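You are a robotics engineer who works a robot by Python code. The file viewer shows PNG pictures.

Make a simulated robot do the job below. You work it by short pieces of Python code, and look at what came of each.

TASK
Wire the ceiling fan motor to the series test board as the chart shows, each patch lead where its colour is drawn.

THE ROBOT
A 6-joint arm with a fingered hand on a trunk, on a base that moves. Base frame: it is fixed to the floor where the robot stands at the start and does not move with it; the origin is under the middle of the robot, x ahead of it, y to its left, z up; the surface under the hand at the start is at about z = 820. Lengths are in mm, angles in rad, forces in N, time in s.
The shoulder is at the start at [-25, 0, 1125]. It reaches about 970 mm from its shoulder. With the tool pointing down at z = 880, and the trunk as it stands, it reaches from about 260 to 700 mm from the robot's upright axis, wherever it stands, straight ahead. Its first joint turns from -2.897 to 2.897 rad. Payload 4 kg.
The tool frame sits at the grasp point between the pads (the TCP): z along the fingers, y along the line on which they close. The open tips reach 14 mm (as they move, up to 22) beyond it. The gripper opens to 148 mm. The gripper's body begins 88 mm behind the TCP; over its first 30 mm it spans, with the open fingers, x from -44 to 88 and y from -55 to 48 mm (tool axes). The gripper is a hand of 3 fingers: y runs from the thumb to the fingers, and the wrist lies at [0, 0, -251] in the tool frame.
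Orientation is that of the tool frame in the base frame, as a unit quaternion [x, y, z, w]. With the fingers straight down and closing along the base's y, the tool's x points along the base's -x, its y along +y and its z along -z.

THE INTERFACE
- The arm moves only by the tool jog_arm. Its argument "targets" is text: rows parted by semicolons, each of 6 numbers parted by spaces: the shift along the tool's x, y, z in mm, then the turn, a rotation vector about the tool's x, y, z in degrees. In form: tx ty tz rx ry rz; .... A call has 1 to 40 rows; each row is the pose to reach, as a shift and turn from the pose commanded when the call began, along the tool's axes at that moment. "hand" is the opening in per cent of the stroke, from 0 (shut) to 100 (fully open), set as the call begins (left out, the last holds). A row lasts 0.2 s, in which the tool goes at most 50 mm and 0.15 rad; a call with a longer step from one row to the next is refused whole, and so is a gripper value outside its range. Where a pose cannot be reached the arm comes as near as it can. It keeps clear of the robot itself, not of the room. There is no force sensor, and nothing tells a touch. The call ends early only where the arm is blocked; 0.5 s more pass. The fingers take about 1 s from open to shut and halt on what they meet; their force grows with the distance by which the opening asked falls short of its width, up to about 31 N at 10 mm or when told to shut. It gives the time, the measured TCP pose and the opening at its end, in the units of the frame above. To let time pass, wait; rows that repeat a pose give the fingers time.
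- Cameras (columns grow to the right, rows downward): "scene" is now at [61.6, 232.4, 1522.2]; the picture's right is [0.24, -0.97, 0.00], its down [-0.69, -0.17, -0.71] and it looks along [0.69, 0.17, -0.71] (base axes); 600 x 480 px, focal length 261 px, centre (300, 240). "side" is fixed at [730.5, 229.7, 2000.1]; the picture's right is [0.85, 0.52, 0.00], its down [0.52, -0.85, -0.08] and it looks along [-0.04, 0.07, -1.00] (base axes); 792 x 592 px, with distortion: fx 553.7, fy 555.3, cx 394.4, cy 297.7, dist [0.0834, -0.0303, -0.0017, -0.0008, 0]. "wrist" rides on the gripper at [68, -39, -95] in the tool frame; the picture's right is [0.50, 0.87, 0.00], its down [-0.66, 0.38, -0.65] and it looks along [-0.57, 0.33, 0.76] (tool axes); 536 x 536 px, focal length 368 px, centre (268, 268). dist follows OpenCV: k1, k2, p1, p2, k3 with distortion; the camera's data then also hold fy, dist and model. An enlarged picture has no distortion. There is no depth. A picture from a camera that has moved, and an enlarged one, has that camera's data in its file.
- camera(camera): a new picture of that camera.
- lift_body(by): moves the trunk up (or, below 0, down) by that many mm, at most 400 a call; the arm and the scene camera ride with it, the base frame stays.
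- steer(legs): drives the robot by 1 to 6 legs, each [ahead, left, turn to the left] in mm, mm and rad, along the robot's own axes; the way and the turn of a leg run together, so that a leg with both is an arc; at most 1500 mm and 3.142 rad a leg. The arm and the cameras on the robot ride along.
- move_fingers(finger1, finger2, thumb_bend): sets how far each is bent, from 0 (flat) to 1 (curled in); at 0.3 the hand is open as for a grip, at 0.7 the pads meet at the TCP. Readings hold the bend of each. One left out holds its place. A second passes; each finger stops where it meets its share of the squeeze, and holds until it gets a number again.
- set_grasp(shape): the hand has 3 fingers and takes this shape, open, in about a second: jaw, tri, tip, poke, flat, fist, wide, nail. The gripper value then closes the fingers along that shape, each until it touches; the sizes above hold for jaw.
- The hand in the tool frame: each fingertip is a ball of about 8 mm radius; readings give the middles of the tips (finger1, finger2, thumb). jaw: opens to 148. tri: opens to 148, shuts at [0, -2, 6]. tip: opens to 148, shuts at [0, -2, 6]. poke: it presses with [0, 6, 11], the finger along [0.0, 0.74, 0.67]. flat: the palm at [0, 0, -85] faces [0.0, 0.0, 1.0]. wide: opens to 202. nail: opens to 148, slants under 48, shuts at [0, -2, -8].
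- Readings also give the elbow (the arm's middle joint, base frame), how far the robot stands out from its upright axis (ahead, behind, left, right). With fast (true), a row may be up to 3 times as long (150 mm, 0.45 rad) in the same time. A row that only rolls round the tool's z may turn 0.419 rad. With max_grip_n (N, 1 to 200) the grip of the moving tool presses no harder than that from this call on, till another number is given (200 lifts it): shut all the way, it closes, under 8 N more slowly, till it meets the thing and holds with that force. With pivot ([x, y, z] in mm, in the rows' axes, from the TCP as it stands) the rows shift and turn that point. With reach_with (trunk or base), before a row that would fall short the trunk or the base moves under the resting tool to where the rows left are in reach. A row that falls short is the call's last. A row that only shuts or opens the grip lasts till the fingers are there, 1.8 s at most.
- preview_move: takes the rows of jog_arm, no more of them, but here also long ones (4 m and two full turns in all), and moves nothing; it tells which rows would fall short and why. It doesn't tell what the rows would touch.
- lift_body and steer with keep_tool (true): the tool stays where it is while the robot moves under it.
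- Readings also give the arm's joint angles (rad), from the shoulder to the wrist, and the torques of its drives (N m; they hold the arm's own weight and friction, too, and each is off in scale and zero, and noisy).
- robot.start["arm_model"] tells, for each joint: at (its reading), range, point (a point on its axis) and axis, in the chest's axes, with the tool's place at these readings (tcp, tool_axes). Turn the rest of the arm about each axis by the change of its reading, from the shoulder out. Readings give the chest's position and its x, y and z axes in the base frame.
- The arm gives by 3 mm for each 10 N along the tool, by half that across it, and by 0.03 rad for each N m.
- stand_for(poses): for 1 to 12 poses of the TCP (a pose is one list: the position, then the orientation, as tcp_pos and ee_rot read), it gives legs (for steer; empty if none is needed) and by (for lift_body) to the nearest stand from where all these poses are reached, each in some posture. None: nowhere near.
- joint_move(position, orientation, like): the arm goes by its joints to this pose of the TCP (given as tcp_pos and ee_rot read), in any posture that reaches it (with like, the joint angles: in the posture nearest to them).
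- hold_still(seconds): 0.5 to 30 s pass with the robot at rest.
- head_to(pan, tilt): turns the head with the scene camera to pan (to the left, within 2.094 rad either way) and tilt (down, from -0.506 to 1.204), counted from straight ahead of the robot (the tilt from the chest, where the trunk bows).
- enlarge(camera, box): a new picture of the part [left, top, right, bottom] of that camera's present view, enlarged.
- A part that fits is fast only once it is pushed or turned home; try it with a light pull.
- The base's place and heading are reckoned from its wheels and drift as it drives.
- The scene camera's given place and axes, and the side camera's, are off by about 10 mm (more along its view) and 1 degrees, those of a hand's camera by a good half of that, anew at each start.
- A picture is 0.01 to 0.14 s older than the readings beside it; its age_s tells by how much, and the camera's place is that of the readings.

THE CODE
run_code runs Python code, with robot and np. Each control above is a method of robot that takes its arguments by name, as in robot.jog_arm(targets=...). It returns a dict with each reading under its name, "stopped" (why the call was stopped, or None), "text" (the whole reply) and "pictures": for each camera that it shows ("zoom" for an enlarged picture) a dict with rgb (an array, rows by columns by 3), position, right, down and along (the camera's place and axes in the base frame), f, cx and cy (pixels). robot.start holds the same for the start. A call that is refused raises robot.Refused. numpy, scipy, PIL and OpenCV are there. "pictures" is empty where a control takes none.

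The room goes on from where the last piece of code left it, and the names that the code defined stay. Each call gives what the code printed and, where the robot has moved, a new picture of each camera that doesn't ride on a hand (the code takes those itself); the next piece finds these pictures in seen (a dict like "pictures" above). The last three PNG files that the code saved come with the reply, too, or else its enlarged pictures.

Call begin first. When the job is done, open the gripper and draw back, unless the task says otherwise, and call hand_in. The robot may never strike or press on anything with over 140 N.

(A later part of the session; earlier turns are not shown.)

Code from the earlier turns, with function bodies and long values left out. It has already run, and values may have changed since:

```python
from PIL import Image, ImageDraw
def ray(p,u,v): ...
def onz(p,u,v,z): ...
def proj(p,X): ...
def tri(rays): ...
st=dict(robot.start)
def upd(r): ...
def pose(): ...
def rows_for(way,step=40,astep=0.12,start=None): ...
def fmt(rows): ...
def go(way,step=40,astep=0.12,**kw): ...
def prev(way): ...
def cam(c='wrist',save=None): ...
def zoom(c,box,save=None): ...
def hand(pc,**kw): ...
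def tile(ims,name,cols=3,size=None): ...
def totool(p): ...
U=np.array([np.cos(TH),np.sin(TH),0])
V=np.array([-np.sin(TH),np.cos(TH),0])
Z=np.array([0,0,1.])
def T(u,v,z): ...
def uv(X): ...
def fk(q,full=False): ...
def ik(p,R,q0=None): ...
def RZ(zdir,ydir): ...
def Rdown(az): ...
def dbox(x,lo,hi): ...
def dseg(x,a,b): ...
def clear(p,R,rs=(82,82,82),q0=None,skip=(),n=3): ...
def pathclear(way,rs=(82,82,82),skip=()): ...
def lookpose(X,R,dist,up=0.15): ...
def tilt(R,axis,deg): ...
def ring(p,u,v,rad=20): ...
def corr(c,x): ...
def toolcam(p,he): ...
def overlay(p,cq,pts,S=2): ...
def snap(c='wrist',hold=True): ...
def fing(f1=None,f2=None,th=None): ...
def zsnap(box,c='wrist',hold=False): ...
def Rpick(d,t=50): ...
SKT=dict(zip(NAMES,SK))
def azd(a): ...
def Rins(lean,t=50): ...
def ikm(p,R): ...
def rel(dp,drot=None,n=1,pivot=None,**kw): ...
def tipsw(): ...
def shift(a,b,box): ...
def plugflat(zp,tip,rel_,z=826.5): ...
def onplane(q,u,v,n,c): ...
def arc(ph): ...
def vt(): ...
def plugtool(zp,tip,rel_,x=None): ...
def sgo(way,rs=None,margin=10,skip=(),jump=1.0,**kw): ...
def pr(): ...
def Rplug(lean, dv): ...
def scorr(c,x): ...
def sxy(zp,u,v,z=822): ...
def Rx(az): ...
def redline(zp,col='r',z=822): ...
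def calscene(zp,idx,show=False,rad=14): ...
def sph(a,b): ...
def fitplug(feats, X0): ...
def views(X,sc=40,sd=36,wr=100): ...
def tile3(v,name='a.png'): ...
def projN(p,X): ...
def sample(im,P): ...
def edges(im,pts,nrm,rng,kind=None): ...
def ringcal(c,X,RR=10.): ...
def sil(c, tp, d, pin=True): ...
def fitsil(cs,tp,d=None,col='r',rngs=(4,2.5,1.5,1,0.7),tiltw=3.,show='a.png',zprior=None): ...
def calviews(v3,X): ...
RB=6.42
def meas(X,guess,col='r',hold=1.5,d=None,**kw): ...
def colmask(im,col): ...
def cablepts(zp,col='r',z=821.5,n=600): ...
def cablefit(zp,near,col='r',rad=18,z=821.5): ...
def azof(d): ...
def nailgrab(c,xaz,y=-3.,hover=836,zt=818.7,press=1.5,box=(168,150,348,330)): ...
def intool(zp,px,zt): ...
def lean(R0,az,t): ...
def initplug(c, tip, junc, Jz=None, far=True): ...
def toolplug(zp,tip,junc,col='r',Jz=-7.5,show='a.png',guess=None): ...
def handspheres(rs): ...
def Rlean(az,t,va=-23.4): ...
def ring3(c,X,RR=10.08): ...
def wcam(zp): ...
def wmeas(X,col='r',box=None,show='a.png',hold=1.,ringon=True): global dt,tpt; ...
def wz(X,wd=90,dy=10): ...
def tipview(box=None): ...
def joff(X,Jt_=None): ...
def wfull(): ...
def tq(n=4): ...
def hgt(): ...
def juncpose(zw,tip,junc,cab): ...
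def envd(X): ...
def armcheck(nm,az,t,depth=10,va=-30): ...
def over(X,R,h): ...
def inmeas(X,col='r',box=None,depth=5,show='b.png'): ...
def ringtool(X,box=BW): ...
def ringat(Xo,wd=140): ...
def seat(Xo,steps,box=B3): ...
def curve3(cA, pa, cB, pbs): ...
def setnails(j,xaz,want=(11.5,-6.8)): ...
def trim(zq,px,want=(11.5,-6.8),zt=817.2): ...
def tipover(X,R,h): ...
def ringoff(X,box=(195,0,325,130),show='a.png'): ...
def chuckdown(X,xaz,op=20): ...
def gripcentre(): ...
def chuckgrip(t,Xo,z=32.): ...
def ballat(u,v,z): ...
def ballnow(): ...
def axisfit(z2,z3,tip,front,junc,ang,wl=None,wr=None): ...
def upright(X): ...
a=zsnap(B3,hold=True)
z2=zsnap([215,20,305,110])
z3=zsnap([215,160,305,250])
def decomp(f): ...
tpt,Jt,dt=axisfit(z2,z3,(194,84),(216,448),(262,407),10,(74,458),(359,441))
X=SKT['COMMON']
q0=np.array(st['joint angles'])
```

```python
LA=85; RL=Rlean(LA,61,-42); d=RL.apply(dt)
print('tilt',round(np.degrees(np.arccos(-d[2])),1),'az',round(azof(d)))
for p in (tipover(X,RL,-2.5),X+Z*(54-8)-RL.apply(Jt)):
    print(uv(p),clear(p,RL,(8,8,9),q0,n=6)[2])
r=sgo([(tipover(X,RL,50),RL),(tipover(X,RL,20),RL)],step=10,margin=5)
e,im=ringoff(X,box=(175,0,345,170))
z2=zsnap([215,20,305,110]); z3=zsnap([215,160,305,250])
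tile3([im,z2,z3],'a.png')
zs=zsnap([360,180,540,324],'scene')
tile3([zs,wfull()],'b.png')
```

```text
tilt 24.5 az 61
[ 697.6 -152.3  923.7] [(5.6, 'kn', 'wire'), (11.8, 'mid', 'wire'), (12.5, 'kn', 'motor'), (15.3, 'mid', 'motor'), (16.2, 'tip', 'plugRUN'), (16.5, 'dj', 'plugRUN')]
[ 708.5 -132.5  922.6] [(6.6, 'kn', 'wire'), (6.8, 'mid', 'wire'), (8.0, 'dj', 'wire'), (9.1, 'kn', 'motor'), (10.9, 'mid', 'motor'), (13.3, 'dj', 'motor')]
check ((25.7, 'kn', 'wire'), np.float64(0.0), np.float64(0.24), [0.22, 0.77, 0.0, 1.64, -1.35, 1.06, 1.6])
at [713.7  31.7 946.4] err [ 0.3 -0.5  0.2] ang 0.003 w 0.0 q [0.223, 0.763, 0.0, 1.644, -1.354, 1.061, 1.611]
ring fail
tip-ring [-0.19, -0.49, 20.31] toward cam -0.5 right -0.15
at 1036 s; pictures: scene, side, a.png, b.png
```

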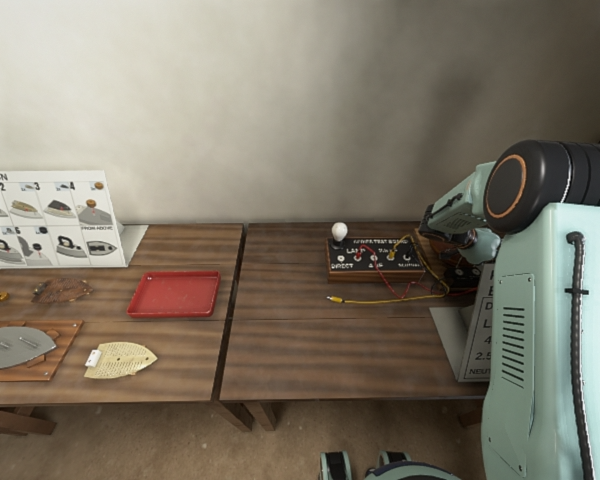

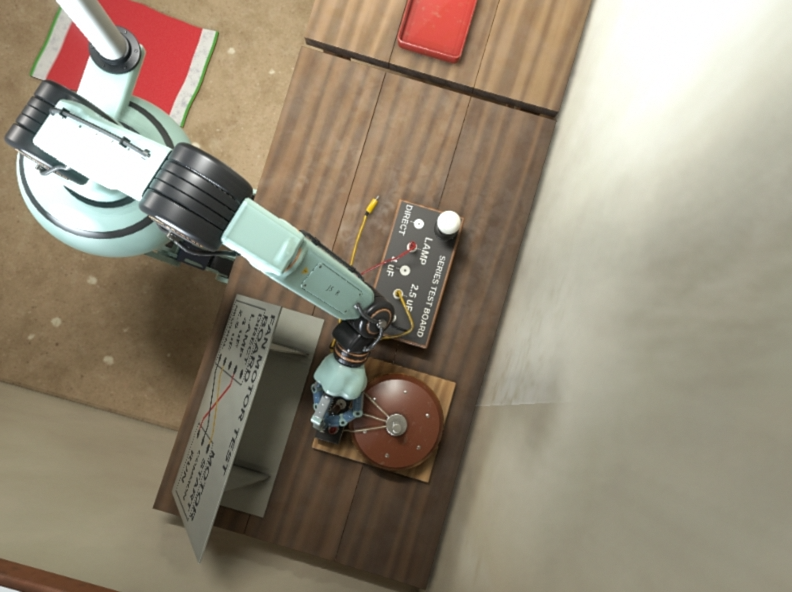

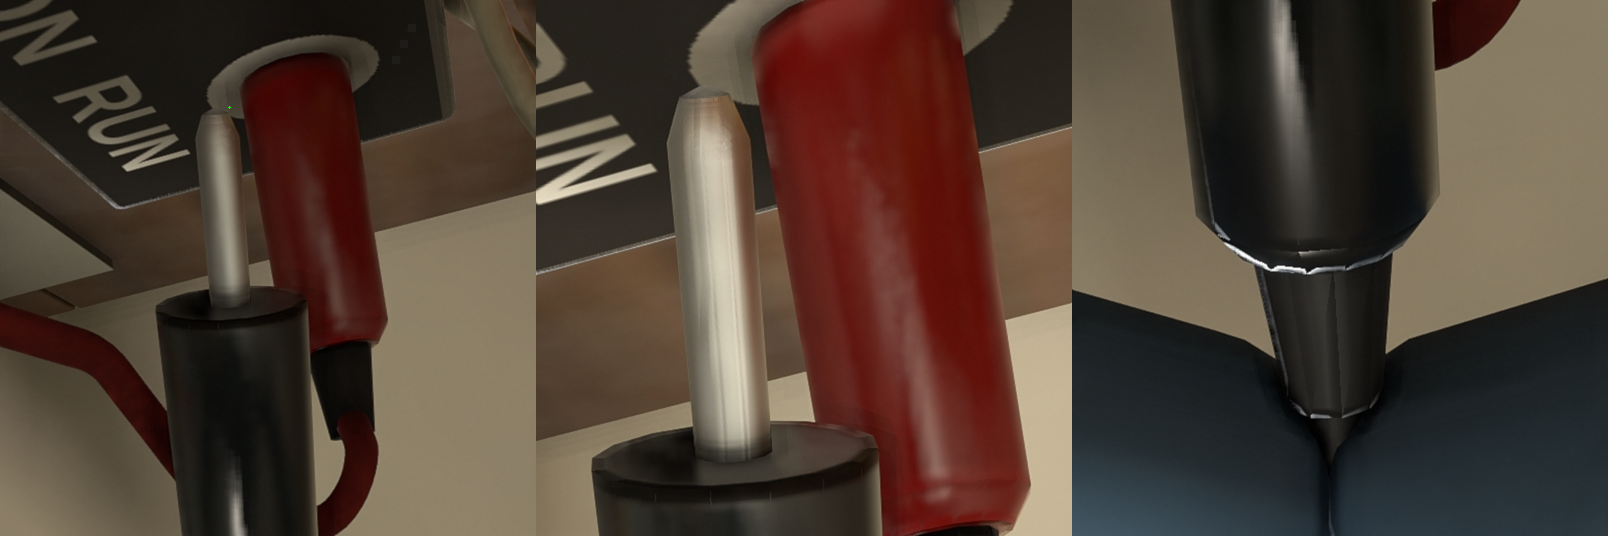

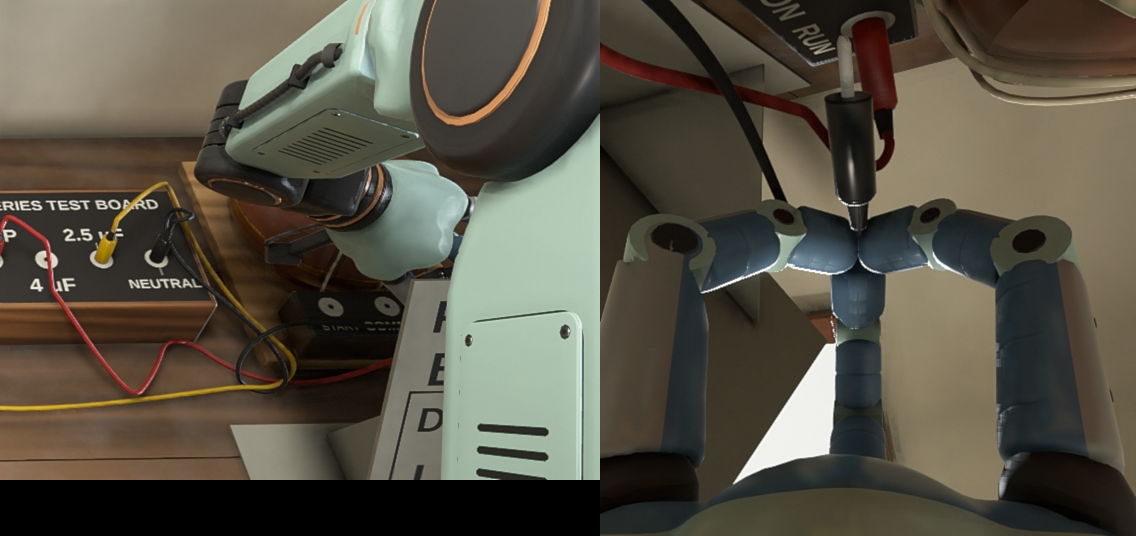

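```python
tpt,Jt,dt=axisfit(z2,z3,(168,89),(199,454),(263,407),10,(56,465),(342,444))
r=sgo([(tipover(X,RL,10),RL),(tipover(X,RL,5),RL)],step=5,margin=4)
e,im=ringoff(X)
tile3([im,wfull()],'a.png')
```

```text
tip [ 56.  -35.3   0.3] junc [10.8 -5.4 -5.7] pin 13.99 diam 12.94 droop 6.3 va -33.6
check ((11.5, 'kn', 'wire'), np.float64(0.0), np.float64(0.02), [0.22, 0.8, 0.0, 1.63, -1.36, 1.06, 1.63])
at [713.6  31.8 931.1] err [-0.8 -0.8 -0.2] ang 0.004 w 0.0 q [0.222, 0.798, 0.0, 1.63, -1.361, 1.059, 1.623]
ring off [-0.6 -0.4  0.5] n 52 med 0.03
tip-ring [-0.62, -0.18, 4.18] toward cam -0.24 right -0.6
at 1039 s; pictures: scene, side, a.png
```

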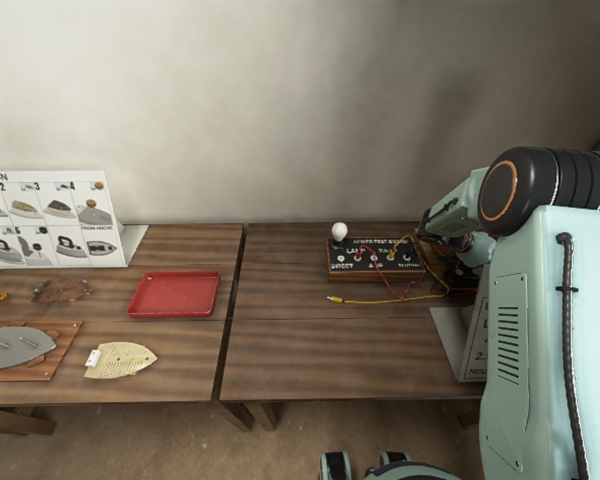

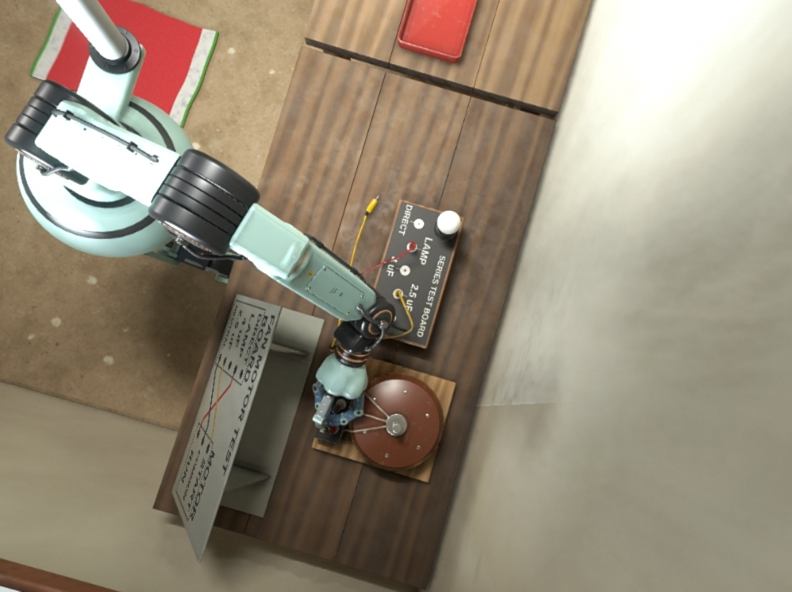

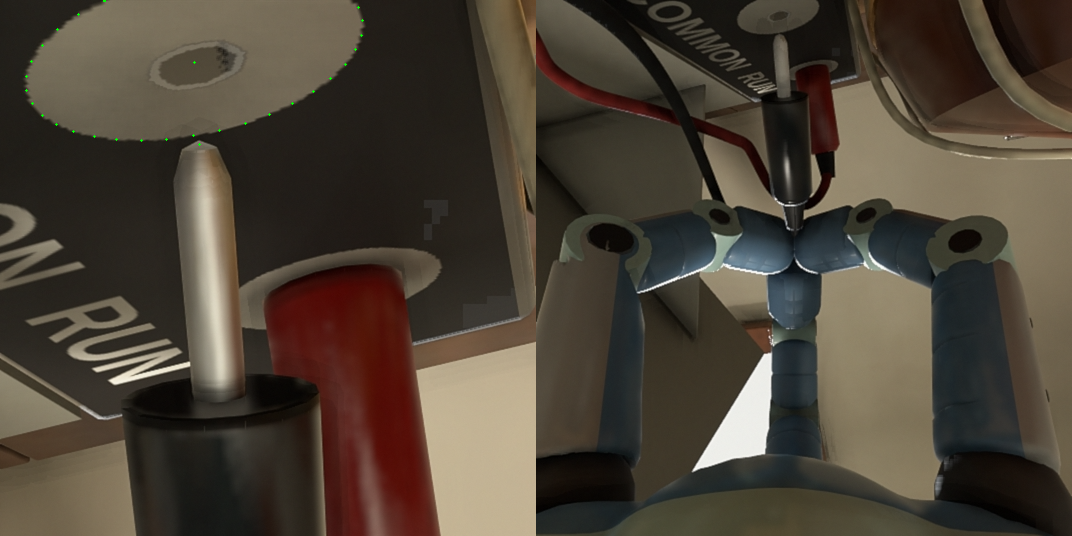

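```python
ims=[]
rel(np.r_[-e[:2],0]+0.8*azd(LA)+np.array([0,0,-1.5]),n=2); 
e,im=ringoff(X); ims.append(tipview())
rel([0,0,-1.3]); ims.append(tipview())
rel([0,0,-1.2]); ims.append(tipview())
e,im=ringoff(X)
tile3(ims,'a.png')
```

```text
ring off [-1.4  0.6  0.4] n 69 med 0.036
tip-ring [0.47, 1.64, 3.19] toward cam 1.67 right 0.33
ring off [-0.5 -0.3  0.9] n 68 med 0.037
tip-ring [0.49, 1.61, 0.16] toward cam 1.65 right 0.34
at 1045 s; pictures: scene, side, a.png
```

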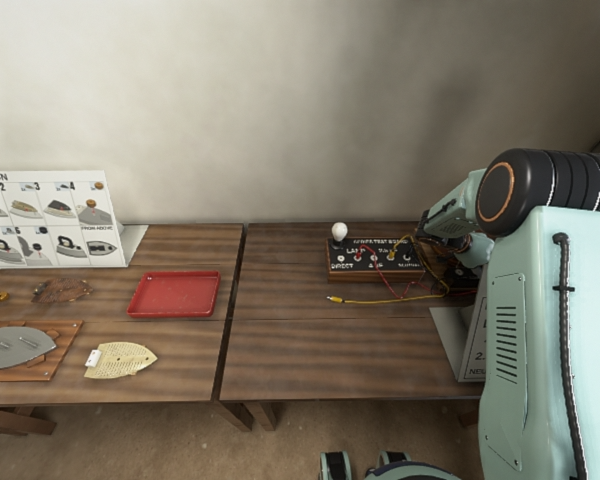

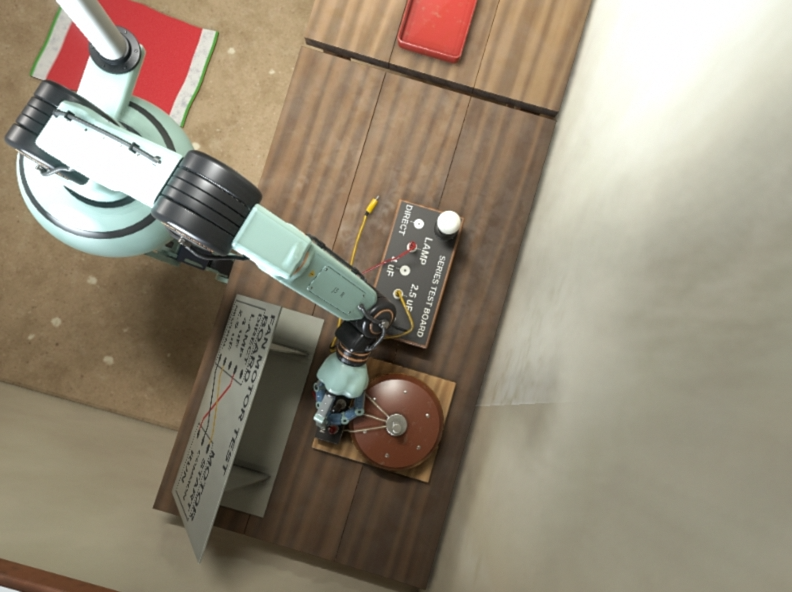

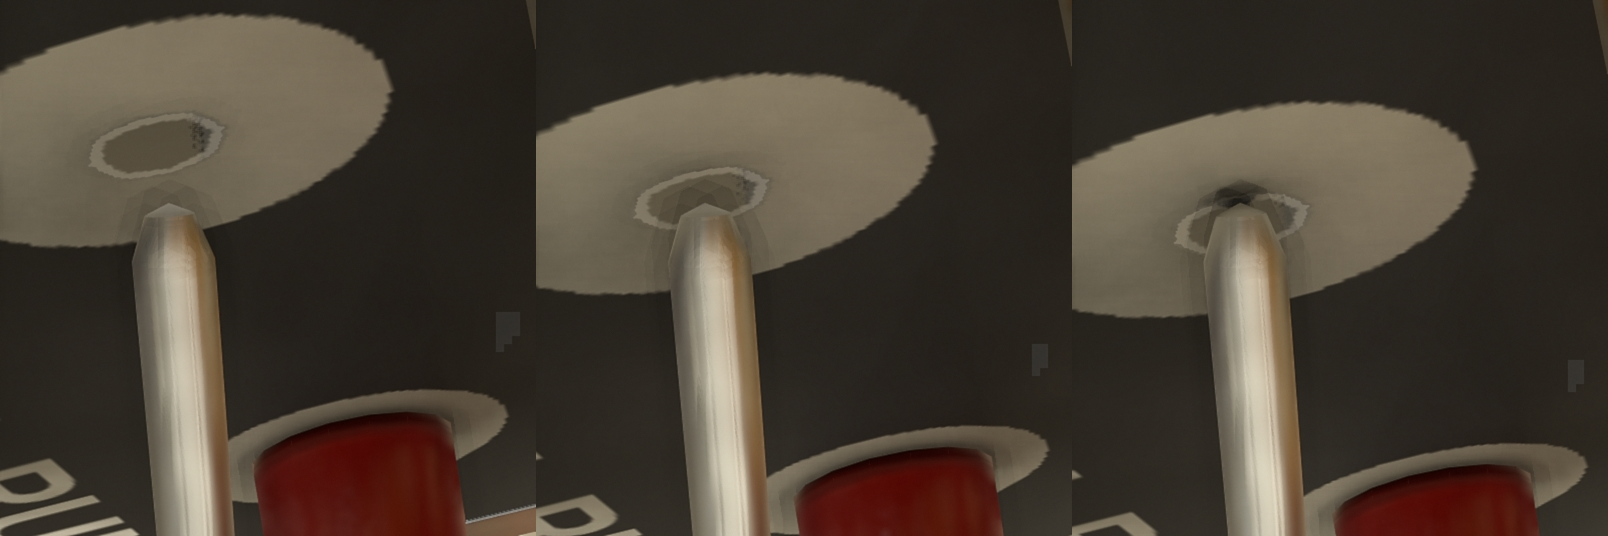

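```python
ims=[]
rel(-0.6*azd(LA)+np.array([0,0,-1.0])); ims.append(tipview())
rel([0,0,-1.0]); ims.append(tipview())
tile3(ims,'a.png')
e,im=ringoff(X)
```

```text
ring off [-0.3 -1.2  1.2] n 68 med 0.04
tip-ring [0.42, 1.57, -1.67] toward cam 1.6 right 0.28
at 1047 s; pictures: scene, side, a.png
```

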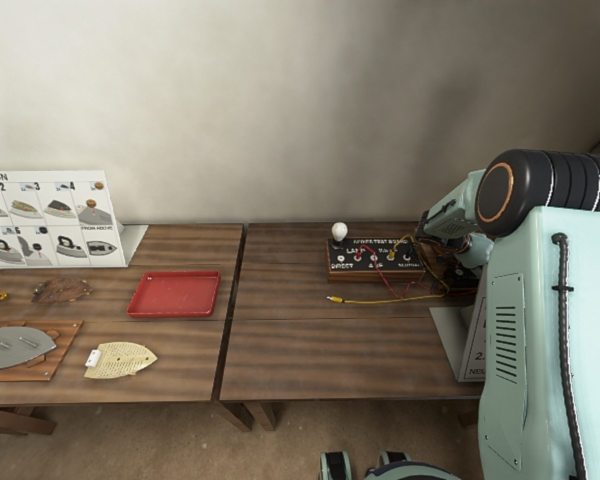

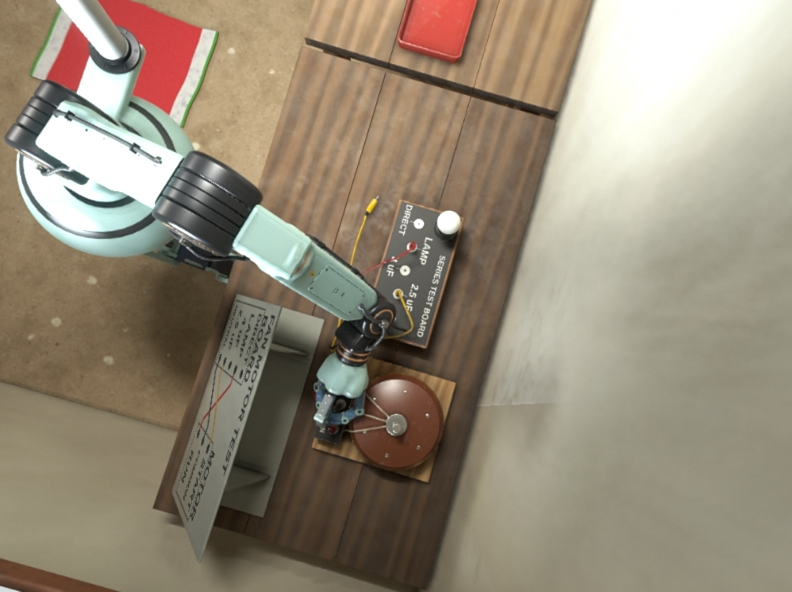

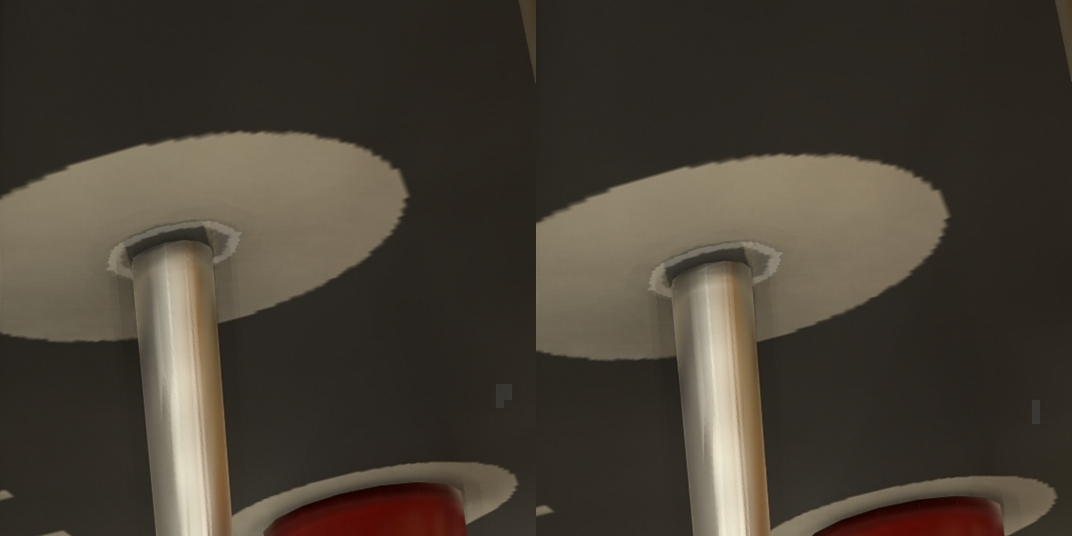

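```python
B2=[140,10,380,250]; ims=[]
o,zw=joff(X)
dirn=-np.r_[o[:2],0]/np.linalg.norm(o[:2])
rel(6*dirn+np.array([0,0,1.0]),n=3); ims.append(zsnap(B2,hold=True))
rel(6*dirn+np.array([0,0,1.0]),n=3); o,zw=joff(X); ims.append(zsnap(B2))
tile3(ims,'a.png')
```

```text
ring off [-0.3 -1.   1.3] n 68 med 0.008
junction-ring [ -9.1 -18.6  48.1]
ring off [-0.7  0.3  0.9] n 68 med 0.004
junction-ring [-4.1 -8.5 50.4]
at 1051 s; pictures: scene, side, a.png
```

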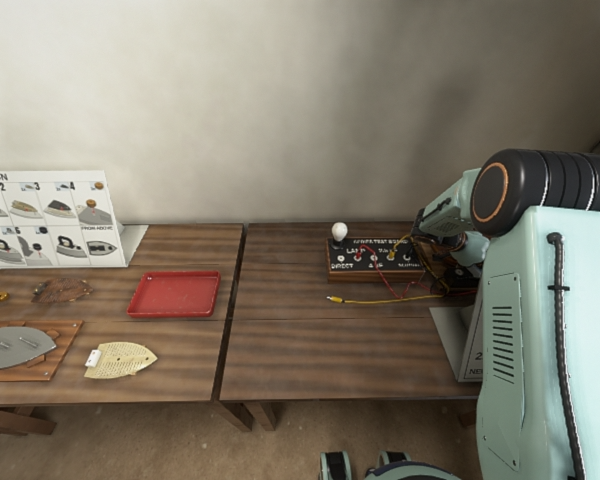

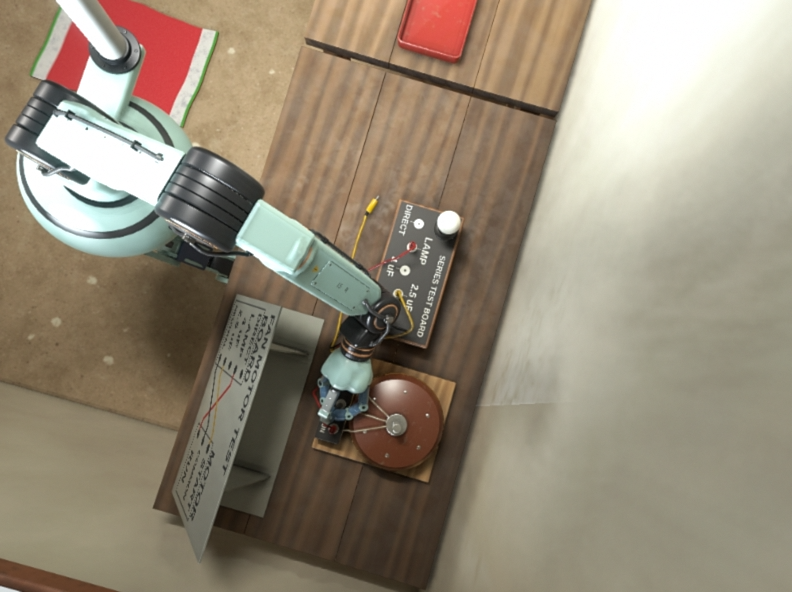

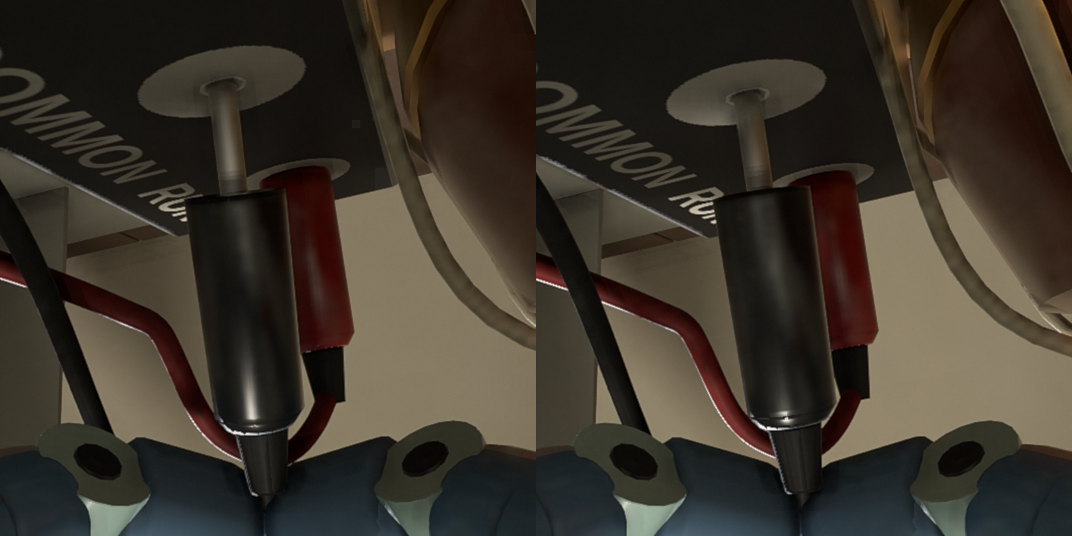

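```python
ims=[]
rel(np.r_[-o[:2]*0.9,0],n=3); o,zw=joff(X); ims.append(zsnap(B2))
rel([0,0,-2.5]); ims.append(zsnap(B2,hold=True)); rel([0,0,-2.5]); o,zw=joff(X); ims.append(zsnap(B2))
P,R=pose(); print(clear(P,R,(8,8,9),np.array(st['joint angles']),n=3)[2])
tile3(ims,'a.png')
```

```text
ring off [-0.6  0.6  1.4] n 68 med 0.006
junction-ring [-0.5 -0.8 50.3]
ring off [-0.8  0.3  1. ] n 68 med 0.001
junction-ring [ 0.2 -0.4 45.3]
[(6.9, 'kn', 'wire'), (7.2, 'mid', 'wire'), (8.5, 'dj', 'wire')]
at 1054 s; pictures: scene, side, a.png
```

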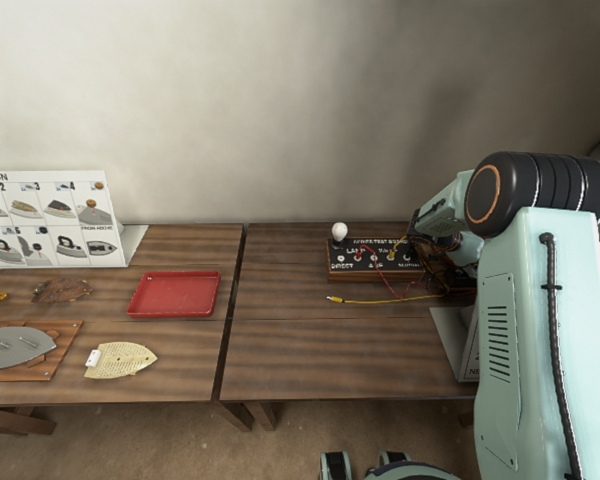

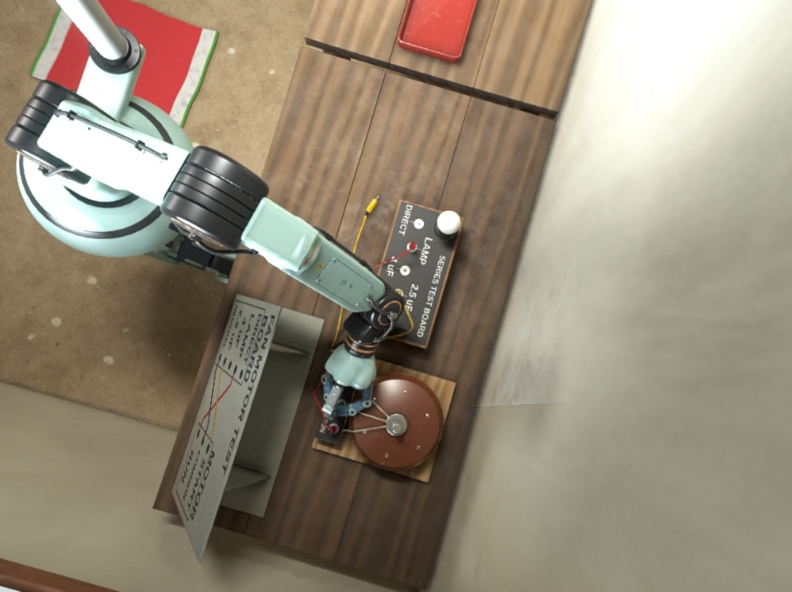

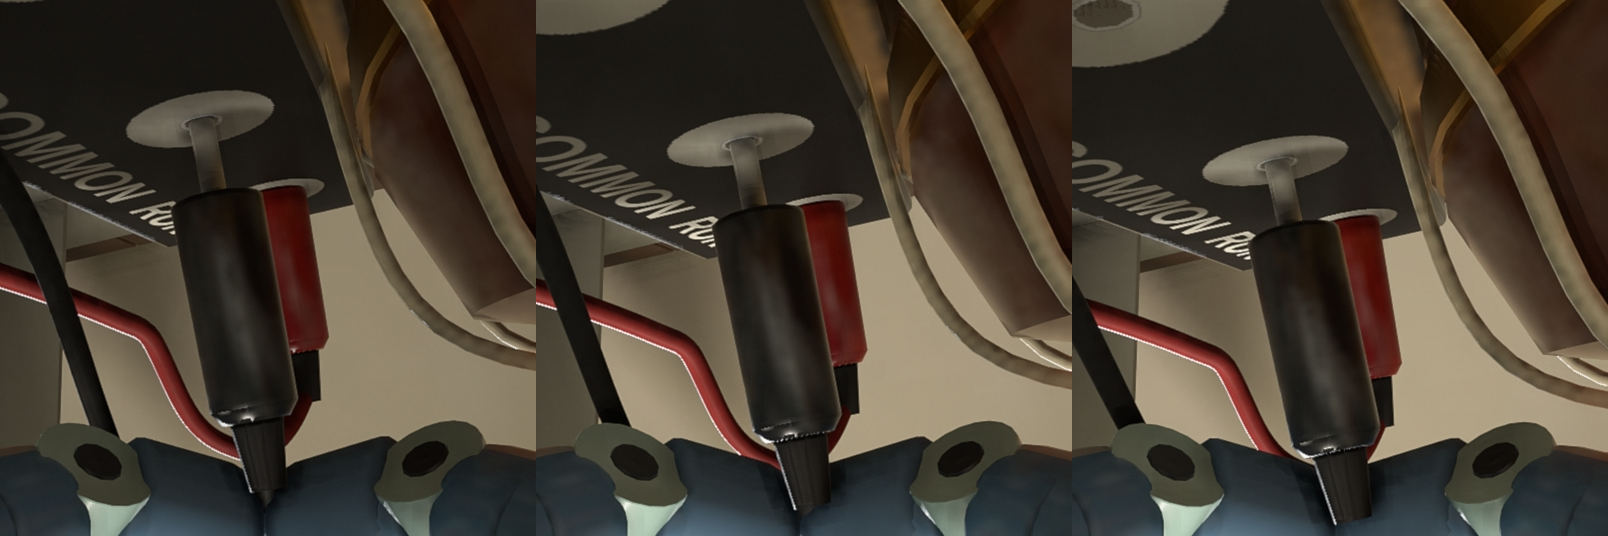

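```python
decomp(inmeas)
res=inmeas(X,col='k',depth=5)
```

```text
== inmeas (X, col='r', box=None, depth=5, show='b.png')
zsnap box copy1 to_bool pop_jump_i6 B2 True ('hold',) call2 ->zw wcam zw call1 ->c ring3 c, X call2 ->Xr pose call0 unpack_seq2 ->P, R
fitsil c build_list1 Xr Z depth * - Z unary_nega col 0.01 show (3, 2, 1, 0.7, 0.5) ('col', 'tiltw', 'show', 'rngs') call7 unpack_seq2 ->tp, d
print 'tip-ring' uv tp, Xr - call1 'top-ring' uv tp 54 d * - Xr - call1 'junction(tool)' R .inv call0 .apply tp 54 d * - P - call1 call6 zw return_val
ring off [-0.8  0.3  1.1] n 68 med 0.003
tilt u,v [-2.9 -5.1] n [50] med 0.04
tip-ring [ 0.3  0.5 -3.6] top-ring [ 3.   5.3 50.1] junction(tool) [ 11.4  -2.8 -13.2]
at 1055 s; pictures: scene, side, b.png
```

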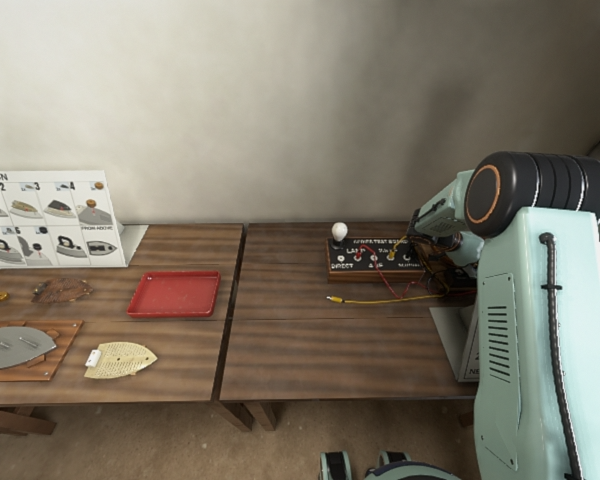

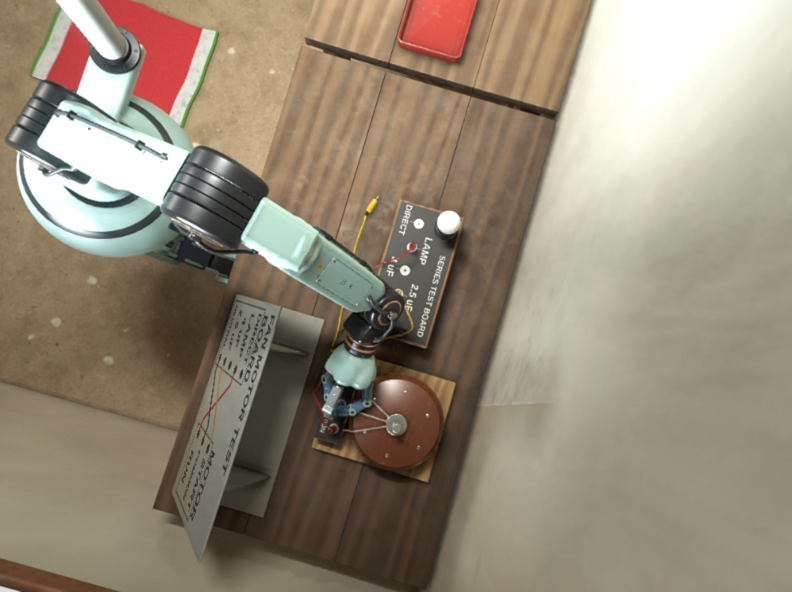

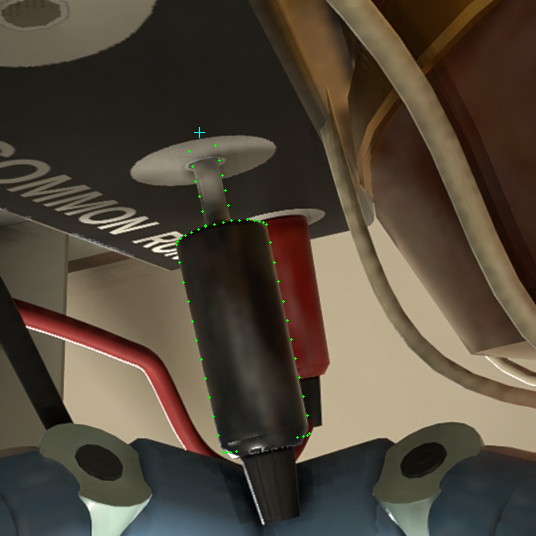

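```python
rel(-2.7*U-4.8*V,n=3)
res=inmeas(X,col='k',depth=5,show='a.png')
rel([0,0,-1.5])
res=inmeas(X,col='k',depth=5,show='b.png')
P,R=pose(); print(clear(P,R,(8,8,9),np.array(st['joint angles']),n=3)[2])
```

```text
ring off [-0.6 -0.8  1.1] n 68 med 0.001
tilt u,v [-0.2 -1.4] n [53] med 0.06
tip-ring [-0.1 -0.3 -3.7] top-ring [ 0.2  1.  50.2] junction(tool) [ 11.5  -2.6 -13.5]
ring off [-0.9  0.5  1.5] n 68 med 0.001
tilt u,v [0.4 0.2] n [54] med 0.04
tip-ring [ 0.1  0.4 -4.1] top-ring [-0.2  0.2 49.9] junction(tool) [ 10.4  -1.8 -13.2]
[(5.8, 'mid', 'wire'), (9.1, 'kn', 'wire'), (9.2, 'kn', 'motor')]
at 1057 s; pictures: scene, side, a.png, b.png
```

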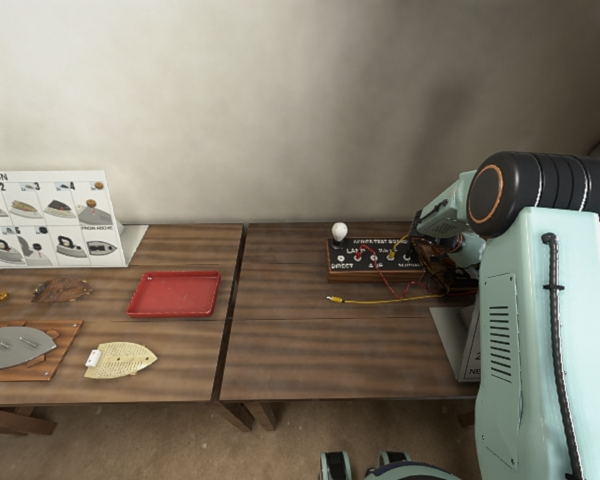

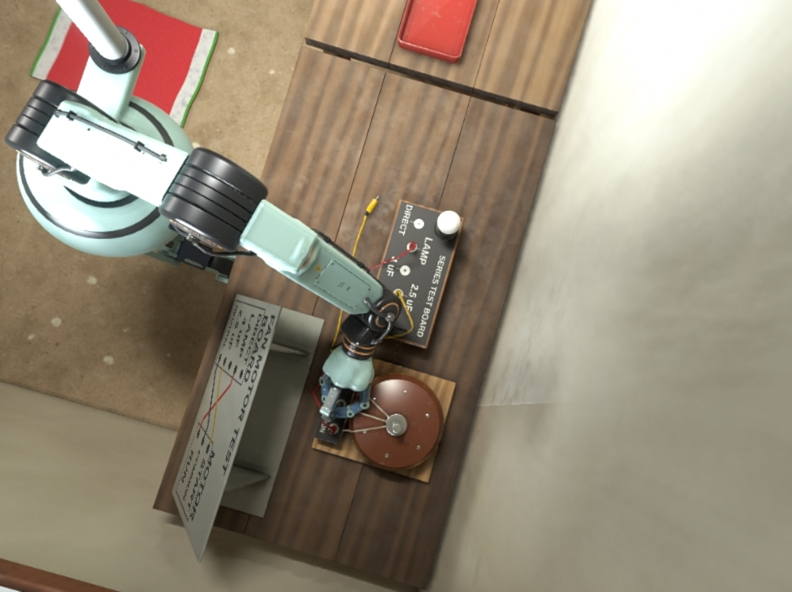

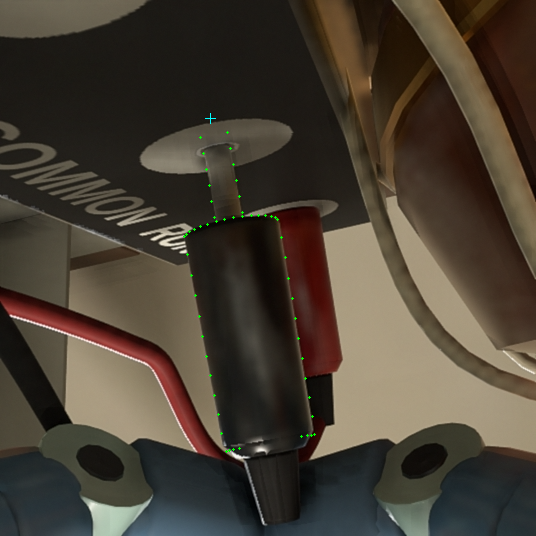

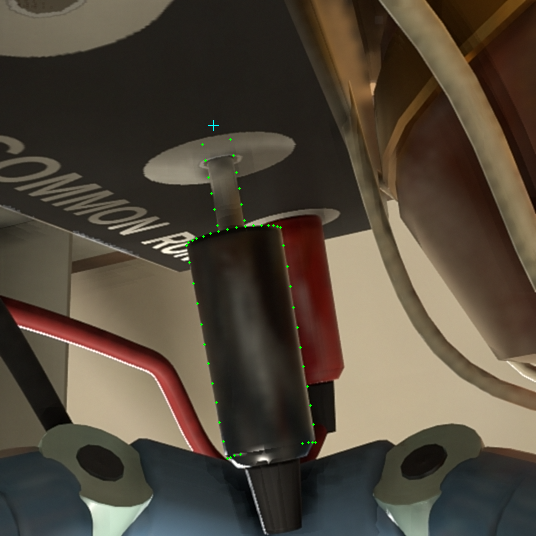

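```python
P,R=pose(); q0=np.array(st['joint angles'])
Jc=np.array([10.4,-1.8,-13.2]); Jw=P+R.apply(Jc)
for t in (61,55,50,45,40):
    R2=Rlean(LA,t,-42)
    P2=Jw-R2.apply(Jc)
    print(t,[clear(P2-Z*dz,R2,(8,8,9),q0,n=2)[2] for dz in (0,6,12)])
```

```text
61 [[(5.9, 'mid', 'wire'), (9.2, 'kn', 'wire')], [(0.9, 'mid', 'wire'), (3.6, 'kn', 'motor')], [(-3.4, 'mid', 'wire'), (-2.1, 'kn', 'motor')]]
55 [[(6.5, 'mid', 'wire'), (10.0, 'dj', 'wire')], [(1.4, 'mid', 'wire'), (5.5, 'kn', 'motor')], [(-3.1, 'mid', 'wire'), (-0.2, 'kn', 'motor')]]
50 [[(7.0, 'mid', 'wire'), (9.7, 'dj', 'wire')], [(1.9, 'mid', 'wire'), (6.0, 'dj', 'wire')], [(-2.8, 'mid', 'wire'), (1.2, 'mid', 'motor')]]
45 [[(7.5, 'mid', 'wire'), (9.3, 'dj', 'wire')], [(2.3, 'mid', 'wire'), (5.7, 'dj', 'wire')], [(-2.6, 'mid', 'wire'), (1.8, 'mid', 'motor')]]
40 [[(7.9, 'mid', 'wire'), (8.9, 'dj', 'wire')], [(2.6, 'mid', 'wire'), (5.4, 'dj', 'wire')], [(-2.3, 'mid', 'wire'), (2.4, 'mid', 'motor')]]
at 1057 s; pictures: none, as the robot has not moved
```

```python
out=[]
for la in (70,78,85,92,100):
  for t in (35,45,55,61):
    for va in (-42,-50,-58,-66):
        R2=Rlean(la,t,va); P2=Jw-R2.apply(Jc)
        c=clear(P2-Z*10,R2,(8,8,9),q0,n=2)[2]
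        out.append((c[0][0],la,t,va,round(np.degrees((R2*R.inv()).magnitude())),c, R2.inv().apply(-Z).round(2).tolist()))
out.sort(key=lambda x:-x[0])
for o_ in out[:20]: print(o_)
```

```text
(10.6, 70, 35, -66, 44, [(10.6, 'mid', 'wire'), (11.9, 'kn', 'wire')], [0.23, -0.52, 0.82])
(9.5, 70, 45, -66, 39, [(9.5, 'kn', 'wire'), (9.7, 'mid', 'wire')], [0.29, -0.65, 0.71])
(8.3, 78, 35, -66, 39, [(8.3, 'mid', 'wire'), (9.8, 'kn', 'wire')], [0.23, -0.52, 0.82])
(7.7, 78, 45, -66, 33, [(7.7, 'mid', 'wire'), (8.3, 'kn', 'wire')], [0.29, -0.65, 0.71])
(6.8, 70, 35, -58, 39, [(6.8, 'mid', 'wire'), (6.9, 'kn', 'wire')], [0.3, -0.49, 0.82])
(6.8, 78, 55, -66, 29, [(6.8, 'kn', 'wire'), (7.0, 'mid', 'wire')], [0.33, -0.75, 0.57])
(6.8, 85, 35, -66, 35, [(6.8, 'mid', 'wire'), (9.2, 'kn', 'wire')], [0.23, -0.52, 0.82])
(6.6, 85, 45, -66, 29, [(6.6, 'mid', 'wire'), (8.6, 'kn', 'wire')], [0.29, -0.65, 0.71])
(6.5, 92, 61, -66, 22, [(6.5, 'mid', 'wire'), (6.8, 'kn', 'block')], [0.36, -0.8, 0.48])
(6.4, 92, 55, -66, 22, [(6.4, 'mid', 'wire'), (9.1, 'dj', 'wire')], [0.33, -0.75, 0.57])
(6.3, 85, 55, -66, 25, [(6.3, 'mid', 'wire'), (8.1, 'kn', 'wire')], [0.33, -0.75, 0.57])
(6.1, 85, 61, -66, 24, [(6.1, 'mid', 'wire'), (6.4, 'kn', 'block')], [0.36, -0.8, 0.48])
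(6.1, 92, 45, -66, 26, [(6.1, 'mid', 'wire'), (8.5, 'dj', 'wire')], [0.29, -0.65, 0.71])
(5.8, 92, 35, -66, 33, [(5.8, 'mid', 'wire'), (8.0, 'dj', 'wire')], [0.23, -0.52, 0.82])
(5.7, 100, 35, -66, 31, [(5.7, 'mid', 'wire'), (5.9, 'dj', 'wire')], [0.23, -0.52, 0.82])
(4.7, 78, 35, -58, 34, [(4.7, 'mid', 'wire'), (5.7, 'kn', 'wire')], [0.3, -0.49, 0.82])
(4.4, 70, 45, -58, 32, [(4.4, 'kn', 'wire'), (5.8, 'mid', 'wire')], [0.37, -0.6, 0.71])
(4.1, 100, 45, -58, 21, [(4.1, 'fore', 'chart'), (4.6, 'dj', 'wire')], [0.37, -0.6, 0.71])
(4.0, 78, 45, -58, 27, [(4.0, 'mid', 'wire'), (4.2, 'kn', 'wire')], [0.37, -0.6, 0.71])
(4.0, 100, 35, -58, 29, [(4.0, 'dj', 'wire'), (4.2, 'mid', 'wire')], [0.3, -0.49, 0.82])
at 1057 s; pictures: none, as the robot has not moved
```

```python
def turnto(R2,Jc,n=4,dp=(0,0,0)):
    P,R=pose()
    rv=(R2*R.inv()).as_rotvec()
    return rv
decomp(rel)
```

```text
== rel (dp, drot=None, n=1, pivot=None, **kw)
pose call0 unpack_seq2 ->P, R R .inv call0 .apply dp call1 ->dl, drot pop_jump_i21 np .zeros 3 call1 jump_forwa49 np .degrees R .inv call0 .apply drot call1 call1 ->rl
range n call1 get_iter i swap2 build_list0 swap2 get_iter for_iter32 ->i np .r_ dl, rl build_tupl2 binary_sub i 1 + * n / list_appen2 jump_backw34 end_for ->rows ->i
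pivot pop_jump_i31 pivot get_iter x swap2 build_list0 swap2 get_iter for_iter14 ->x float x call1 list_appen2 jump_backw16 end_for swap2 ->x kw 'pivot' ->
upd robot .jog_arm () 'targets' fmt rows call1 build_map1 kw dict_merge1 call1 call1 return_val
swap2
swap2 ->i reraise0
swap2
swap2 ->x reraise0
at 1057 s; pictures: none, as the robot has not moved
```

```python
def inm(X,col='k',depth=5,box=None,show='b.png'):
    zw=zsnap(box or B2,hold=True); c=wcam(zw)
    with contextlib.redirect_stdout(io.StringIO()):
        Xr=ring3(c,X); P,R=pose()
        tp,d=fitsil([c],Xr-Z*depth,-Z,col=col,tiltw=0.01,show=show,rngs=(3,2,1,.7,.5))
    top=tp-54*d; Jc=R.inv().apply(top-P)
    print('ring',uv(Xr-X),'tip',uv(tp-Xr),'top',uv(top-Xr),'Jtool',Jc, 'clear',clear(P,R,(8,8,9),np.array(st['joint angles']),n=1)[2])
    return tp-Xr,top-Xr,Jc,dict(rgb=np.array(Image.open(show).convert('RGB')))
P,R=pose()
R2=Rlean(LA,55,-52)
rel([0,0,0],drot=(R2*R.inv()).as_rotvec(),n=8,pivot=Jc)
B2=[120,30,380,290]
a=inm(X,depth=4); ims=[a[3]]
tile3(ims+[wfull()],'a.png')
```

```text
Traceback (most recent call last):
  File "code236", line 13, in <module>
    a=inm(X,depth=4); ims=[a[3]]
  File "code236", line 3, in inm
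    with contextlib.redirect_stdout(io.StringIO()):
         ^^^^^^^^^^
NameError: name 'contextlib' is not defined. Did you forget to import 'contextlib'?
at 1060 s; pictures: scene, side, 1902_zoom.png
```

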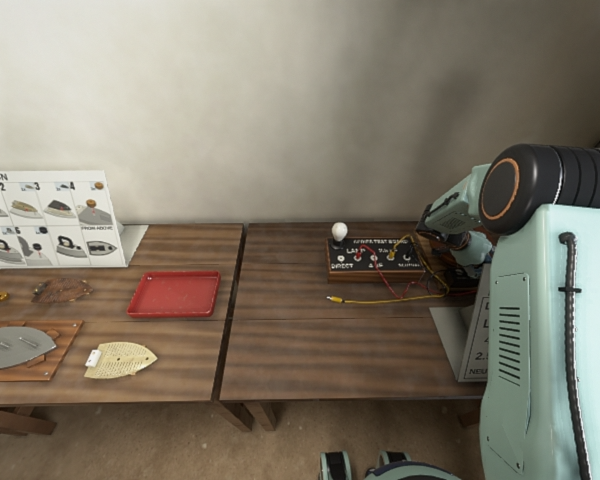

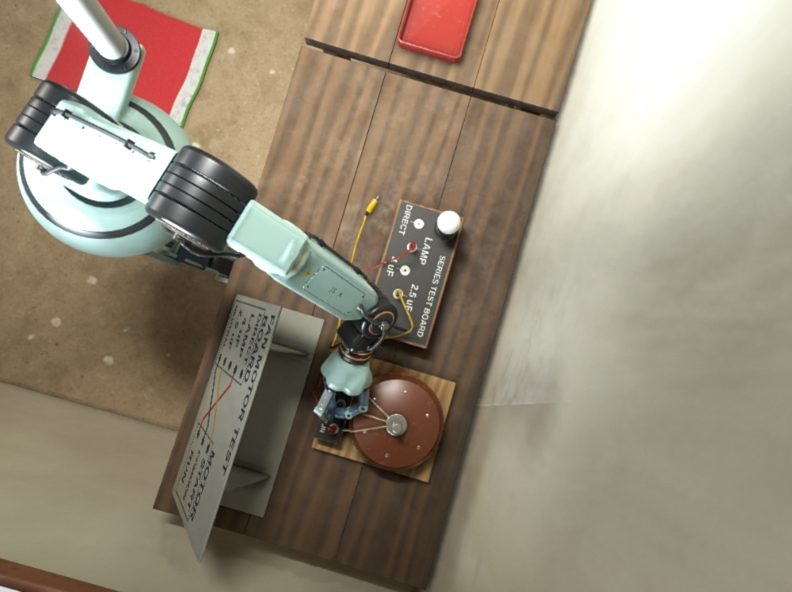

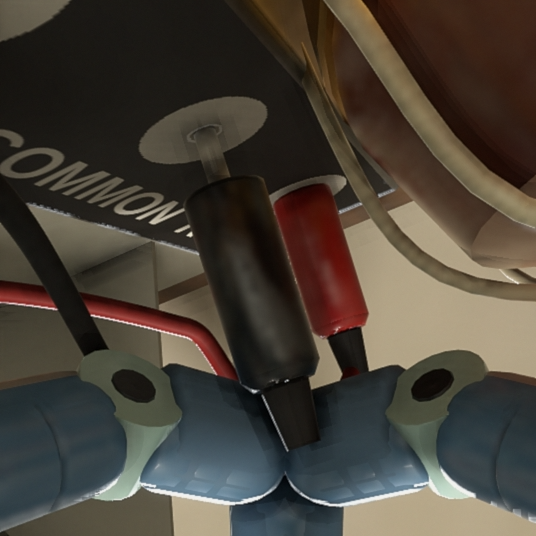

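```python
import io,contextlib
a=inm(X,depth=4); ims=[a[3]]
rel(np.r_[-(a[1]-a[0])[:2]*0.8,-2],n=2)
a=inm(X,depth=4); ims.append(a[3])
tile3(ims,'a.png')
```

```text
ring [-1.1 -0.   1.2] tip [-1.  -3.7 -4.5] top [ 0.5  2.3 49.2] Jtool [ 11.8  -3.1 -14.5] clear [(9.3, 'mid', 'wire')]
ring [-1.2 -0.2  1.4] tip [ 0.1 -0.  -4. ] top [-0.1 -2.  50. ] Jtool [ 11.4  -1.5 -17. ] clear [(7.9, 'kn', 'wire')]
at 1061 s; pictures: scene, side, b.png, a.png
```

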